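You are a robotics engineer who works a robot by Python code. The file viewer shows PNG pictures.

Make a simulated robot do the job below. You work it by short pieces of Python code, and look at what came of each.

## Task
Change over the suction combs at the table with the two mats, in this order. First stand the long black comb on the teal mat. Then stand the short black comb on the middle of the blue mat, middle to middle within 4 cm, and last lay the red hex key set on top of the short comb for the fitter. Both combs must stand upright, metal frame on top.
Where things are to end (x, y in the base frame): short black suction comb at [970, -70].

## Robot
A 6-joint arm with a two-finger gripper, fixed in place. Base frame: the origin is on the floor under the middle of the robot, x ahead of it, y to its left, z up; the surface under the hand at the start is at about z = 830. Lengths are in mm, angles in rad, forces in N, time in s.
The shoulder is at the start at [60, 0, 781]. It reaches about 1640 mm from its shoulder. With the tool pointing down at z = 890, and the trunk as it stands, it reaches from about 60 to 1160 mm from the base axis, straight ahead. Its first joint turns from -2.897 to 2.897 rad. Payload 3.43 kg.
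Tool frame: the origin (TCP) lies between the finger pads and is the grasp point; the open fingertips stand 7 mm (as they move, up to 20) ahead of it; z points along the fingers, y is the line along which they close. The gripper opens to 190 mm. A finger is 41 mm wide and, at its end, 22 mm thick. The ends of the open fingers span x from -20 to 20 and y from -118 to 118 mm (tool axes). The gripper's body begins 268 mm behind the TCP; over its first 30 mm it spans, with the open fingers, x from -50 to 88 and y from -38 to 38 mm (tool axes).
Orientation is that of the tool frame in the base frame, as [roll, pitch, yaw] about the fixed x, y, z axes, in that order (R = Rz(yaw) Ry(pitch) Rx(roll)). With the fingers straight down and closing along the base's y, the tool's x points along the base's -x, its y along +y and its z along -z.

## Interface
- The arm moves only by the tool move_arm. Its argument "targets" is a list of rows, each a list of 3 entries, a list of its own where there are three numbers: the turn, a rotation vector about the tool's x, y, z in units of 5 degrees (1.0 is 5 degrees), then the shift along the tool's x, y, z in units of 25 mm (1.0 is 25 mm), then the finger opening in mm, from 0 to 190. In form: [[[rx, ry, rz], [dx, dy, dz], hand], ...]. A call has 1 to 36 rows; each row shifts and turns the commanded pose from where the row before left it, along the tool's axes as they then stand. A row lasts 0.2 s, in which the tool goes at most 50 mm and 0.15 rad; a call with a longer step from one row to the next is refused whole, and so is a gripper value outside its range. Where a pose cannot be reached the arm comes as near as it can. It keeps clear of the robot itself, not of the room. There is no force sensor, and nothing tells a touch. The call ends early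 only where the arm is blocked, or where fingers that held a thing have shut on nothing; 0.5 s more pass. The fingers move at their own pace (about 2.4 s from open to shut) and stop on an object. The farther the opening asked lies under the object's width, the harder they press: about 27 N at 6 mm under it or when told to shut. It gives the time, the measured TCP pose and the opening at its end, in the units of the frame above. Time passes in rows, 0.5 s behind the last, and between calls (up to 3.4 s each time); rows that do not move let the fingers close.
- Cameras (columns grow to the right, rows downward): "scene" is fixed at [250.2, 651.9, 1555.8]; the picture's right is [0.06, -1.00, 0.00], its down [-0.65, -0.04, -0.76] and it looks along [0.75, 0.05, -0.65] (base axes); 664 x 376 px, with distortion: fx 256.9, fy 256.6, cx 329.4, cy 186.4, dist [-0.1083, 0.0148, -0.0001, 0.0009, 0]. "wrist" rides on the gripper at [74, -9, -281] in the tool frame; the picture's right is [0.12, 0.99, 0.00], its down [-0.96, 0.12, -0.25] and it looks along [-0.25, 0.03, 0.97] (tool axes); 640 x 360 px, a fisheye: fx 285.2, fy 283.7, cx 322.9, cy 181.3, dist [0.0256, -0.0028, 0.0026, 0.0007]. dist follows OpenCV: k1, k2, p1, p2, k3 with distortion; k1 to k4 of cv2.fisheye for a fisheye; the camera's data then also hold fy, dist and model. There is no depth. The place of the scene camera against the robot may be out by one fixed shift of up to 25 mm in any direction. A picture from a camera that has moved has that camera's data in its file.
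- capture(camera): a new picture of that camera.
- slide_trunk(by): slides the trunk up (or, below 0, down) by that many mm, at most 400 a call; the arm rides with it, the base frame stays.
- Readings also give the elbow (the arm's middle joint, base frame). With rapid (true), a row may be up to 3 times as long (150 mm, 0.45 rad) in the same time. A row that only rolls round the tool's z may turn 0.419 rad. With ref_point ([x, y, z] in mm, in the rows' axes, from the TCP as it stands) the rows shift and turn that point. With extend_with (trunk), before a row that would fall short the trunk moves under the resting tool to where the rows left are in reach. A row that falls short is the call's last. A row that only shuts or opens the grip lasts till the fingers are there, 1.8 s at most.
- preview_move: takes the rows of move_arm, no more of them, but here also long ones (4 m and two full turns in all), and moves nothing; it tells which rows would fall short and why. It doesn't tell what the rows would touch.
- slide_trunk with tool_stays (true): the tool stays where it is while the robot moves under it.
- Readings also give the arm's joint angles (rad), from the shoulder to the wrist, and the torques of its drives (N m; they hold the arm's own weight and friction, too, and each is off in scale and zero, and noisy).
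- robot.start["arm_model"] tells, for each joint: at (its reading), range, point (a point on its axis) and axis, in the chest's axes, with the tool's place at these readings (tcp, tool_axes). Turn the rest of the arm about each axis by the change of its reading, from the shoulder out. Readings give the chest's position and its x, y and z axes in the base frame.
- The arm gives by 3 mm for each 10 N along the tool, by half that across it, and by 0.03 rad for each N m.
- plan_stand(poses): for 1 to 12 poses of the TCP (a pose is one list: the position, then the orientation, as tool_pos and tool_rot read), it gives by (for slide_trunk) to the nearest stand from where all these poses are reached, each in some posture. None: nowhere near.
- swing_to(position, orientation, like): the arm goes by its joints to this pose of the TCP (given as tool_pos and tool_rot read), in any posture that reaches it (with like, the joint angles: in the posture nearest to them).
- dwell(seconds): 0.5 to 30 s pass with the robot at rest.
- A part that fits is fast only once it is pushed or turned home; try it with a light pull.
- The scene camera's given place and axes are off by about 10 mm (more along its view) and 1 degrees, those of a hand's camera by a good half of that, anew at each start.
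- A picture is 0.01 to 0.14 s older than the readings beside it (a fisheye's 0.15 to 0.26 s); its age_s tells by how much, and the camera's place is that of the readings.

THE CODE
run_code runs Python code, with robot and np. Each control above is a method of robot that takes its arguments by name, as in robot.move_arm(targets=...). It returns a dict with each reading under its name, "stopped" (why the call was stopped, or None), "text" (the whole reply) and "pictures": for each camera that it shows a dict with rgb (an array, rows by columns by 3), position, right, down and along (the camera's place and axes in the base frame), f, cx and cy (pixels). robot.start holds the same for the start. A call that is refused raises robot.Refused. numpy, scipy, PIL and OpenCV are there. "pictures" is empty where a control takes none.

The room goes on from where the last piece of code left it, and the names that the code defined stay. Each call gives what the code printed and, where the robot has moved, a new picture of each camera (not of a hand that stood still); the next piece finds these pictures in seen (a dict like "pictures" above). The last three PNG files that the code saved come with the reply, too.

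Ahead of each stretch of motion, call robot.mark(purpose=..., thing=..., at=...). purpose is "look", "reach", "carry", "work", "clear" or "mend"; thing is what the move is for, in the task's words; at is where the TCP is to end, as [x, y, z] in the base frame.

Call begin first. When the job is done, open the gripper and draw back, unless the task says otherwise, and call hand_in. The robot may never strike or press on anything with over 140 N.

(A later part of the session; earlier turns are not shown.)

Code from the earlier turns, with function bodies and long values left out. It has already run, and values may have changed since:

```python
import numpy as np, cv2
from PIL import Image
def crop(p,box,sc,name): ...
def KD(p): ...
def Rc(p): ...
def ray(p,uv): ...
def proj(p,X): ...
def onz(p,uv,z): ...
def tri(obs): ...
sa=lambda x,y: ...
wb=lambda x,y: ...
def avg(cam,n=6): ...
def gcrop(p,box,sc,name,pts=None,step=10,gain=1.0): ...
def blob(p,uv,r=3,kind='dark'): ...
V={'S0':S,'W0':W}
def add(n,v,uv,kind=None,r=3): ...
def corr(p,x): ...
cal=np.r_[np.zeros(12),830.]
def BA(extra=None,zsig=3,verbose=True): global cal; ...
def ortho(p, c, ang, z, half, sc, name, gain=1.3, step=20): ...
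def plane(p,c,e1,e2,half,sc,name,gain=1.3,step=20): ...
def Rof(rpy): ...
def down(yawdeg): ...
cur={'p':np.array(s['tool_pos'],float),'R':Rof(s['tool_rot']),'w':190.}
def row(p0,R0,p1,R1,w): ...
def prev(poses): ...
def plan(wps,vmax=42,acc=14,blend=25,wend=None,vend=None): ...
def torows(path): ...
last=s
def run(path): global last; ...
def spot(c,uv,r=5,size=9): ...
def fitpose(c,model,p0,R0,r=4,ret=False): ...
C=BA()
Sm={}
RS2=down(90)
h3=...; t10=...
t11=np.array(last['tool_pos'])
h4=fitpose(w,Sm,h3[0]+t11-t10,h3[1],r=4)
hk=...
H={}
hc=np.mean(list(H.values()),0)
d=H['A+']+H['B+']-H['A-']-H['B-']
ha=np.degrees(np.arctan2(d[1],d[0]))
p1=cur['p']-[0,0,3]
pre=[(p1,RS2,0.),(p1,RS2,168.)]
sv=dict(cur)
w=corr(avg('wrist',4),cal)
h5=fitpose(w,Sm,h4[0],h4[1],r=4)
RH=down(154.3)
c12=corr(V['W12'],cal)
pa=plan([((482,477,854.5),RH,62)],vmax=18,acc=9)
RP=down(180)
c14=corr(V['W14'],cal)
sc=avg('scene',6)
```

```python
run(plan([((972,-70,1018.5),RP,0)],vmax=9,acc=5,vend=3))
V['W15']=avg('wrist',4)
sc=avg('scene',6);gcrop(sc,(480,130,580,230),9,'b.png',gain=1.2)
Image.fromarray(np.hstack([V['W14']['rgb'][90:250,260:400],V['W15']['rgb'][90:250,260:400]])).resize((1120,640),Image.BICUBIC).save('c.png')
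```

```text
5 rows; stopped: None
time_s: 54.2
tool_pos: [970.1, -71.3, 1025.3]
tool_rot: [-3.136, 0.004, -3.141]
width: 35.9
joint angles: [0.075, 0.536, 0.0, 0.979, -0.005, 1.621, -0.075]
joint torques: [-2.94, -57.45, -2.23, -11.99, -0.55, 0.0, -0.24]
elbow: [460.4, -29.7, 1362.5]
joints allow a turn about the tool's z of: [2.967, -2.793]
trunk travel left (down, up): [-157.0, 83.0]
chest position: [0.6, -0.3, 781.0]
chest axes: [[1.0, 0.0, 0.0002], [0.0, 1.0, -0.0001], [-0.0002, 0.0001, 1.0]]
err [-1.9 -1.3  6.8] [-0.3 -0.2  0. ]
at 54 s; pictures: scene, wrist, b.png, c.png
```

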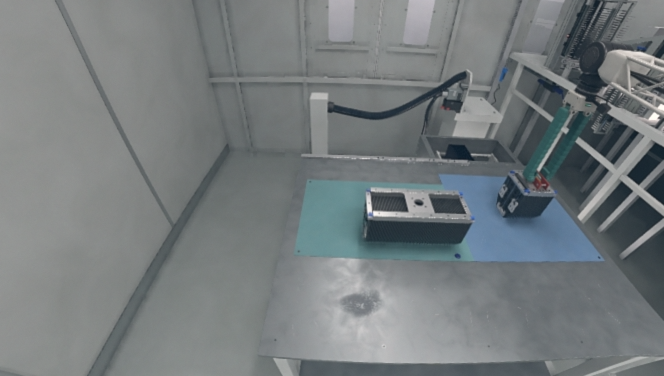

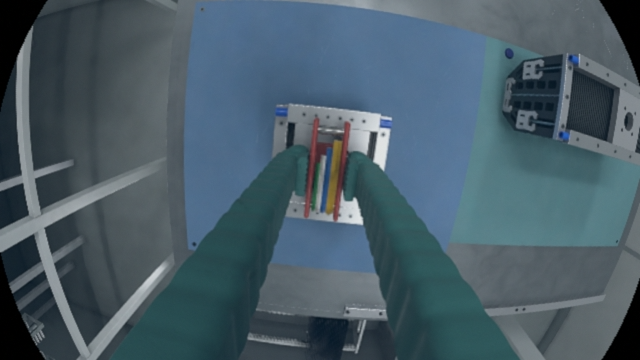

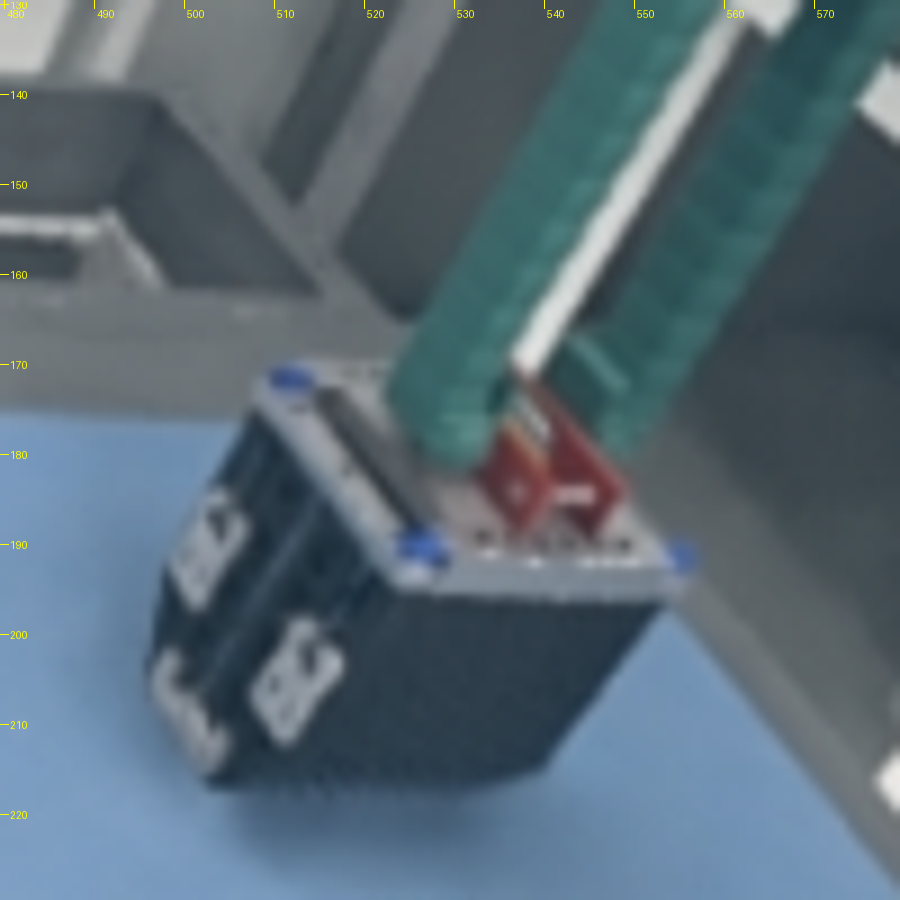

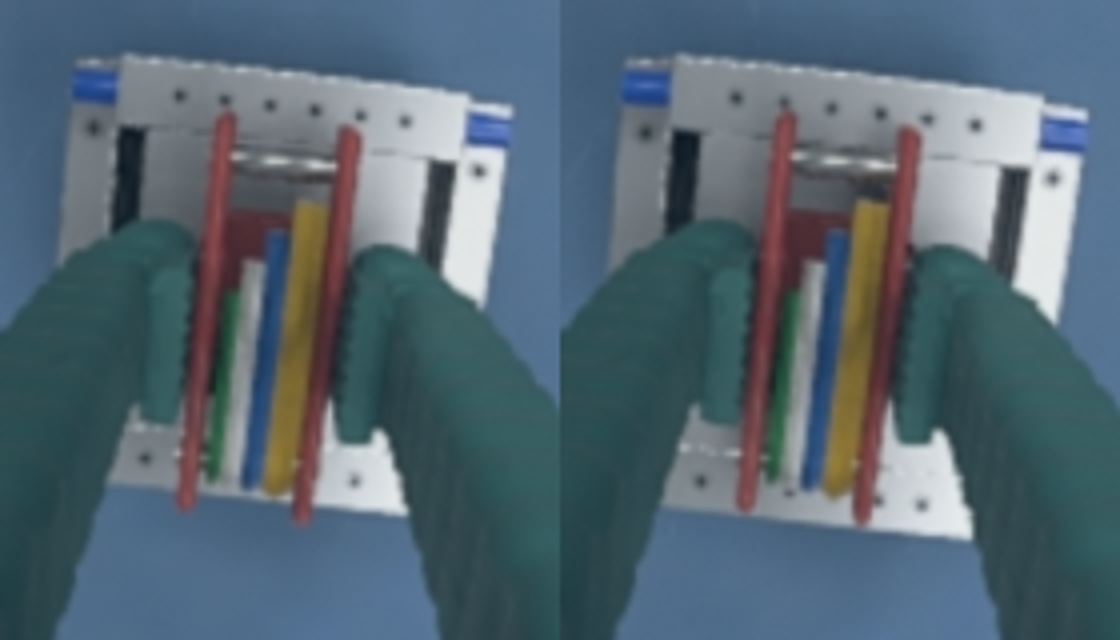

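```python
robot.mark(purpose='clear',thing='red hex key set',at=[860,-70,1165])
pre=[(cur['p'],RP,72.)];cur['w']=72.
run(pre+plan([((972,-70,1078),RP,80),((860,-70,1162),RP,130)],vmax=38,acc=12,blend=20))
V['W16']=avg('wrist',6);c16=corr(V['W16'],cal)
sf=corr(avg('scene',6),cal)
ortho(c16,(970,-70),0,1001,(100,100),4,'a.png',step=10,gain=1.0)
gcrop(sf,(280,130,620,290),4,'b.png',gain=1.2,step=20)
fitpose(c16,{k:v for k,v in Sm.items() if k in('a0','a1','a2','a3','a4','a5','b0','b5')},h5[0],h5[1],r=2)
print('long comb',onz(sf,(418.2,201.8),1001))
print('blue mat corners',[onz(sf,u,831)[:2] for u in [(472.5,260.6),(437.8,173.4),(538.8,178),sa(574,505)]])
```

```text
10 rows; stopped: None
time_s: 57.4
tool_pos: [860.2, -70.3, 1163.3]
tool_rot: [-3.137, 0.008, 3.141]
width: 129.6
joint angles: [0.086, 0.386, 0.0, 0.96, -0.003, 1.789, -0.086]
joint torques: [-3.36, -55.67, -1.61, -16.11, -0.51, -0.16, -0.2]
elbow: [370.7, -27.5, 1417.8]
joints allow a turn about the tool's z of: [2.967, -2.793]
trunk travel left (down, up): [-157.0, 83.0]
chest position: [0.8, -0.3, 780.7]
chest axes: [[1.0, 0.0, -0.0002], [0.0, 1.0, 0.0], [0.0002, 0.0, 1.0]]
err [ 0.2 -0.3  1.3] [-0.3 -0.5 -0. ]
pos [974.8 -68.4 997.8] rpy deg [ 8.2  0.7 90.1] rms 2.17 8
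long comb [ 830.6  403.6 1001. ]
blue mat corners [array([731.1, 194.1]), array([1211.1,  187. ]), array([1212.9, -336.9]), array([ 730.3, -330.7])]
at 57 s; pictures: scene, wrist, a.png, b.png
```

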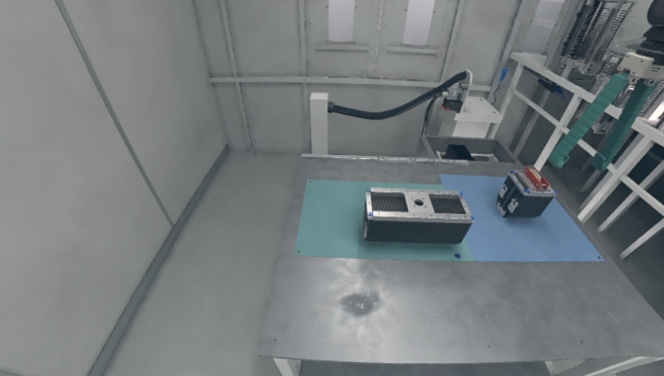

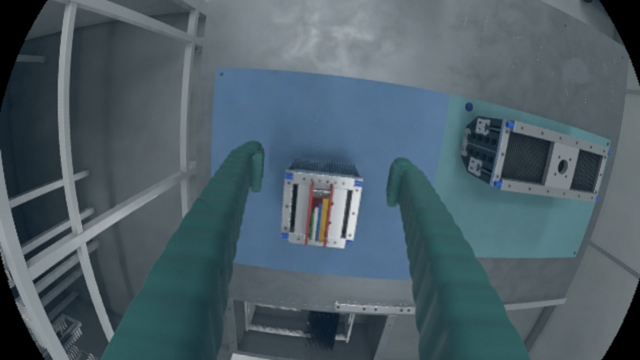

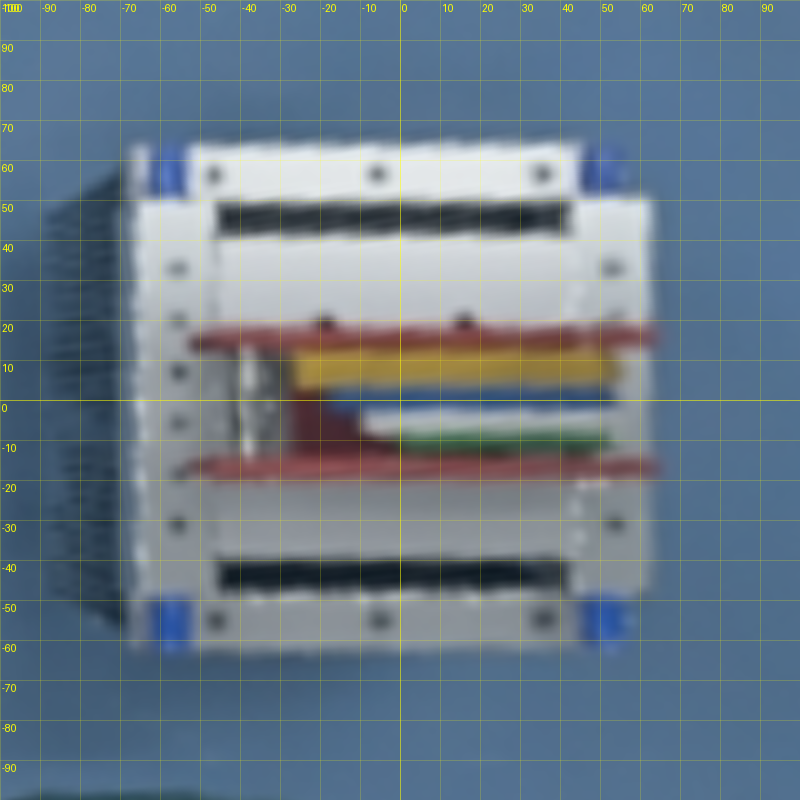

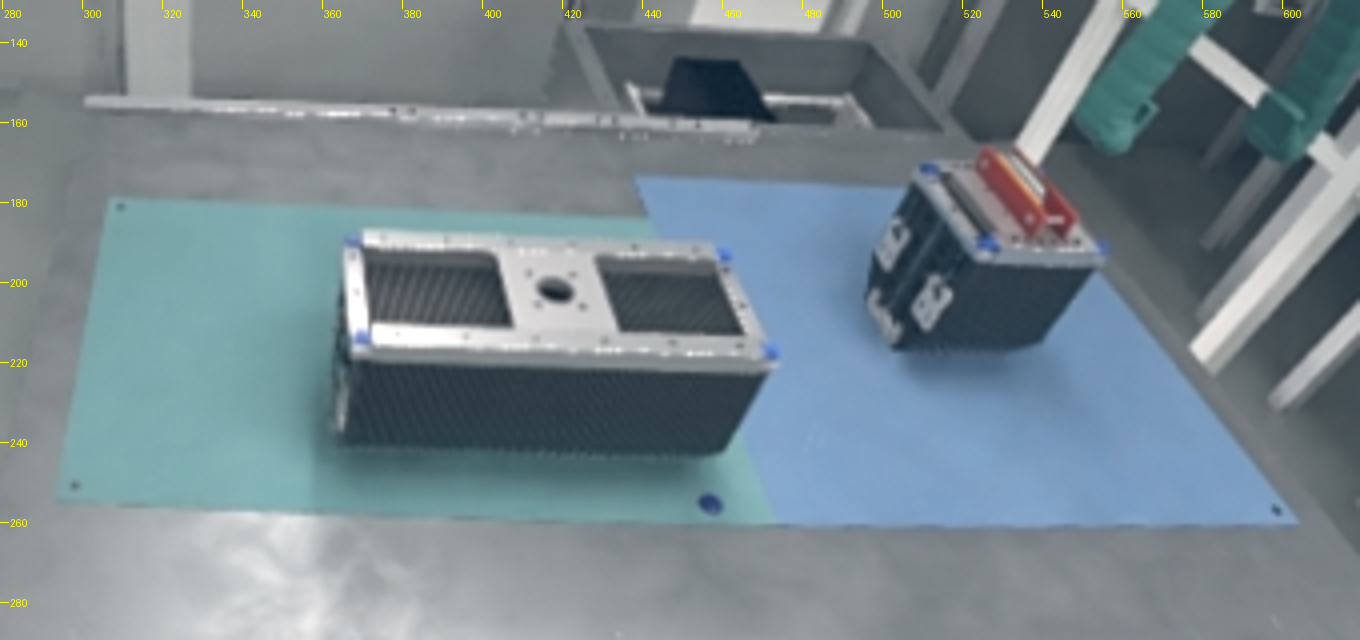

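Request:
hand_in()

```text
Handed in.
```

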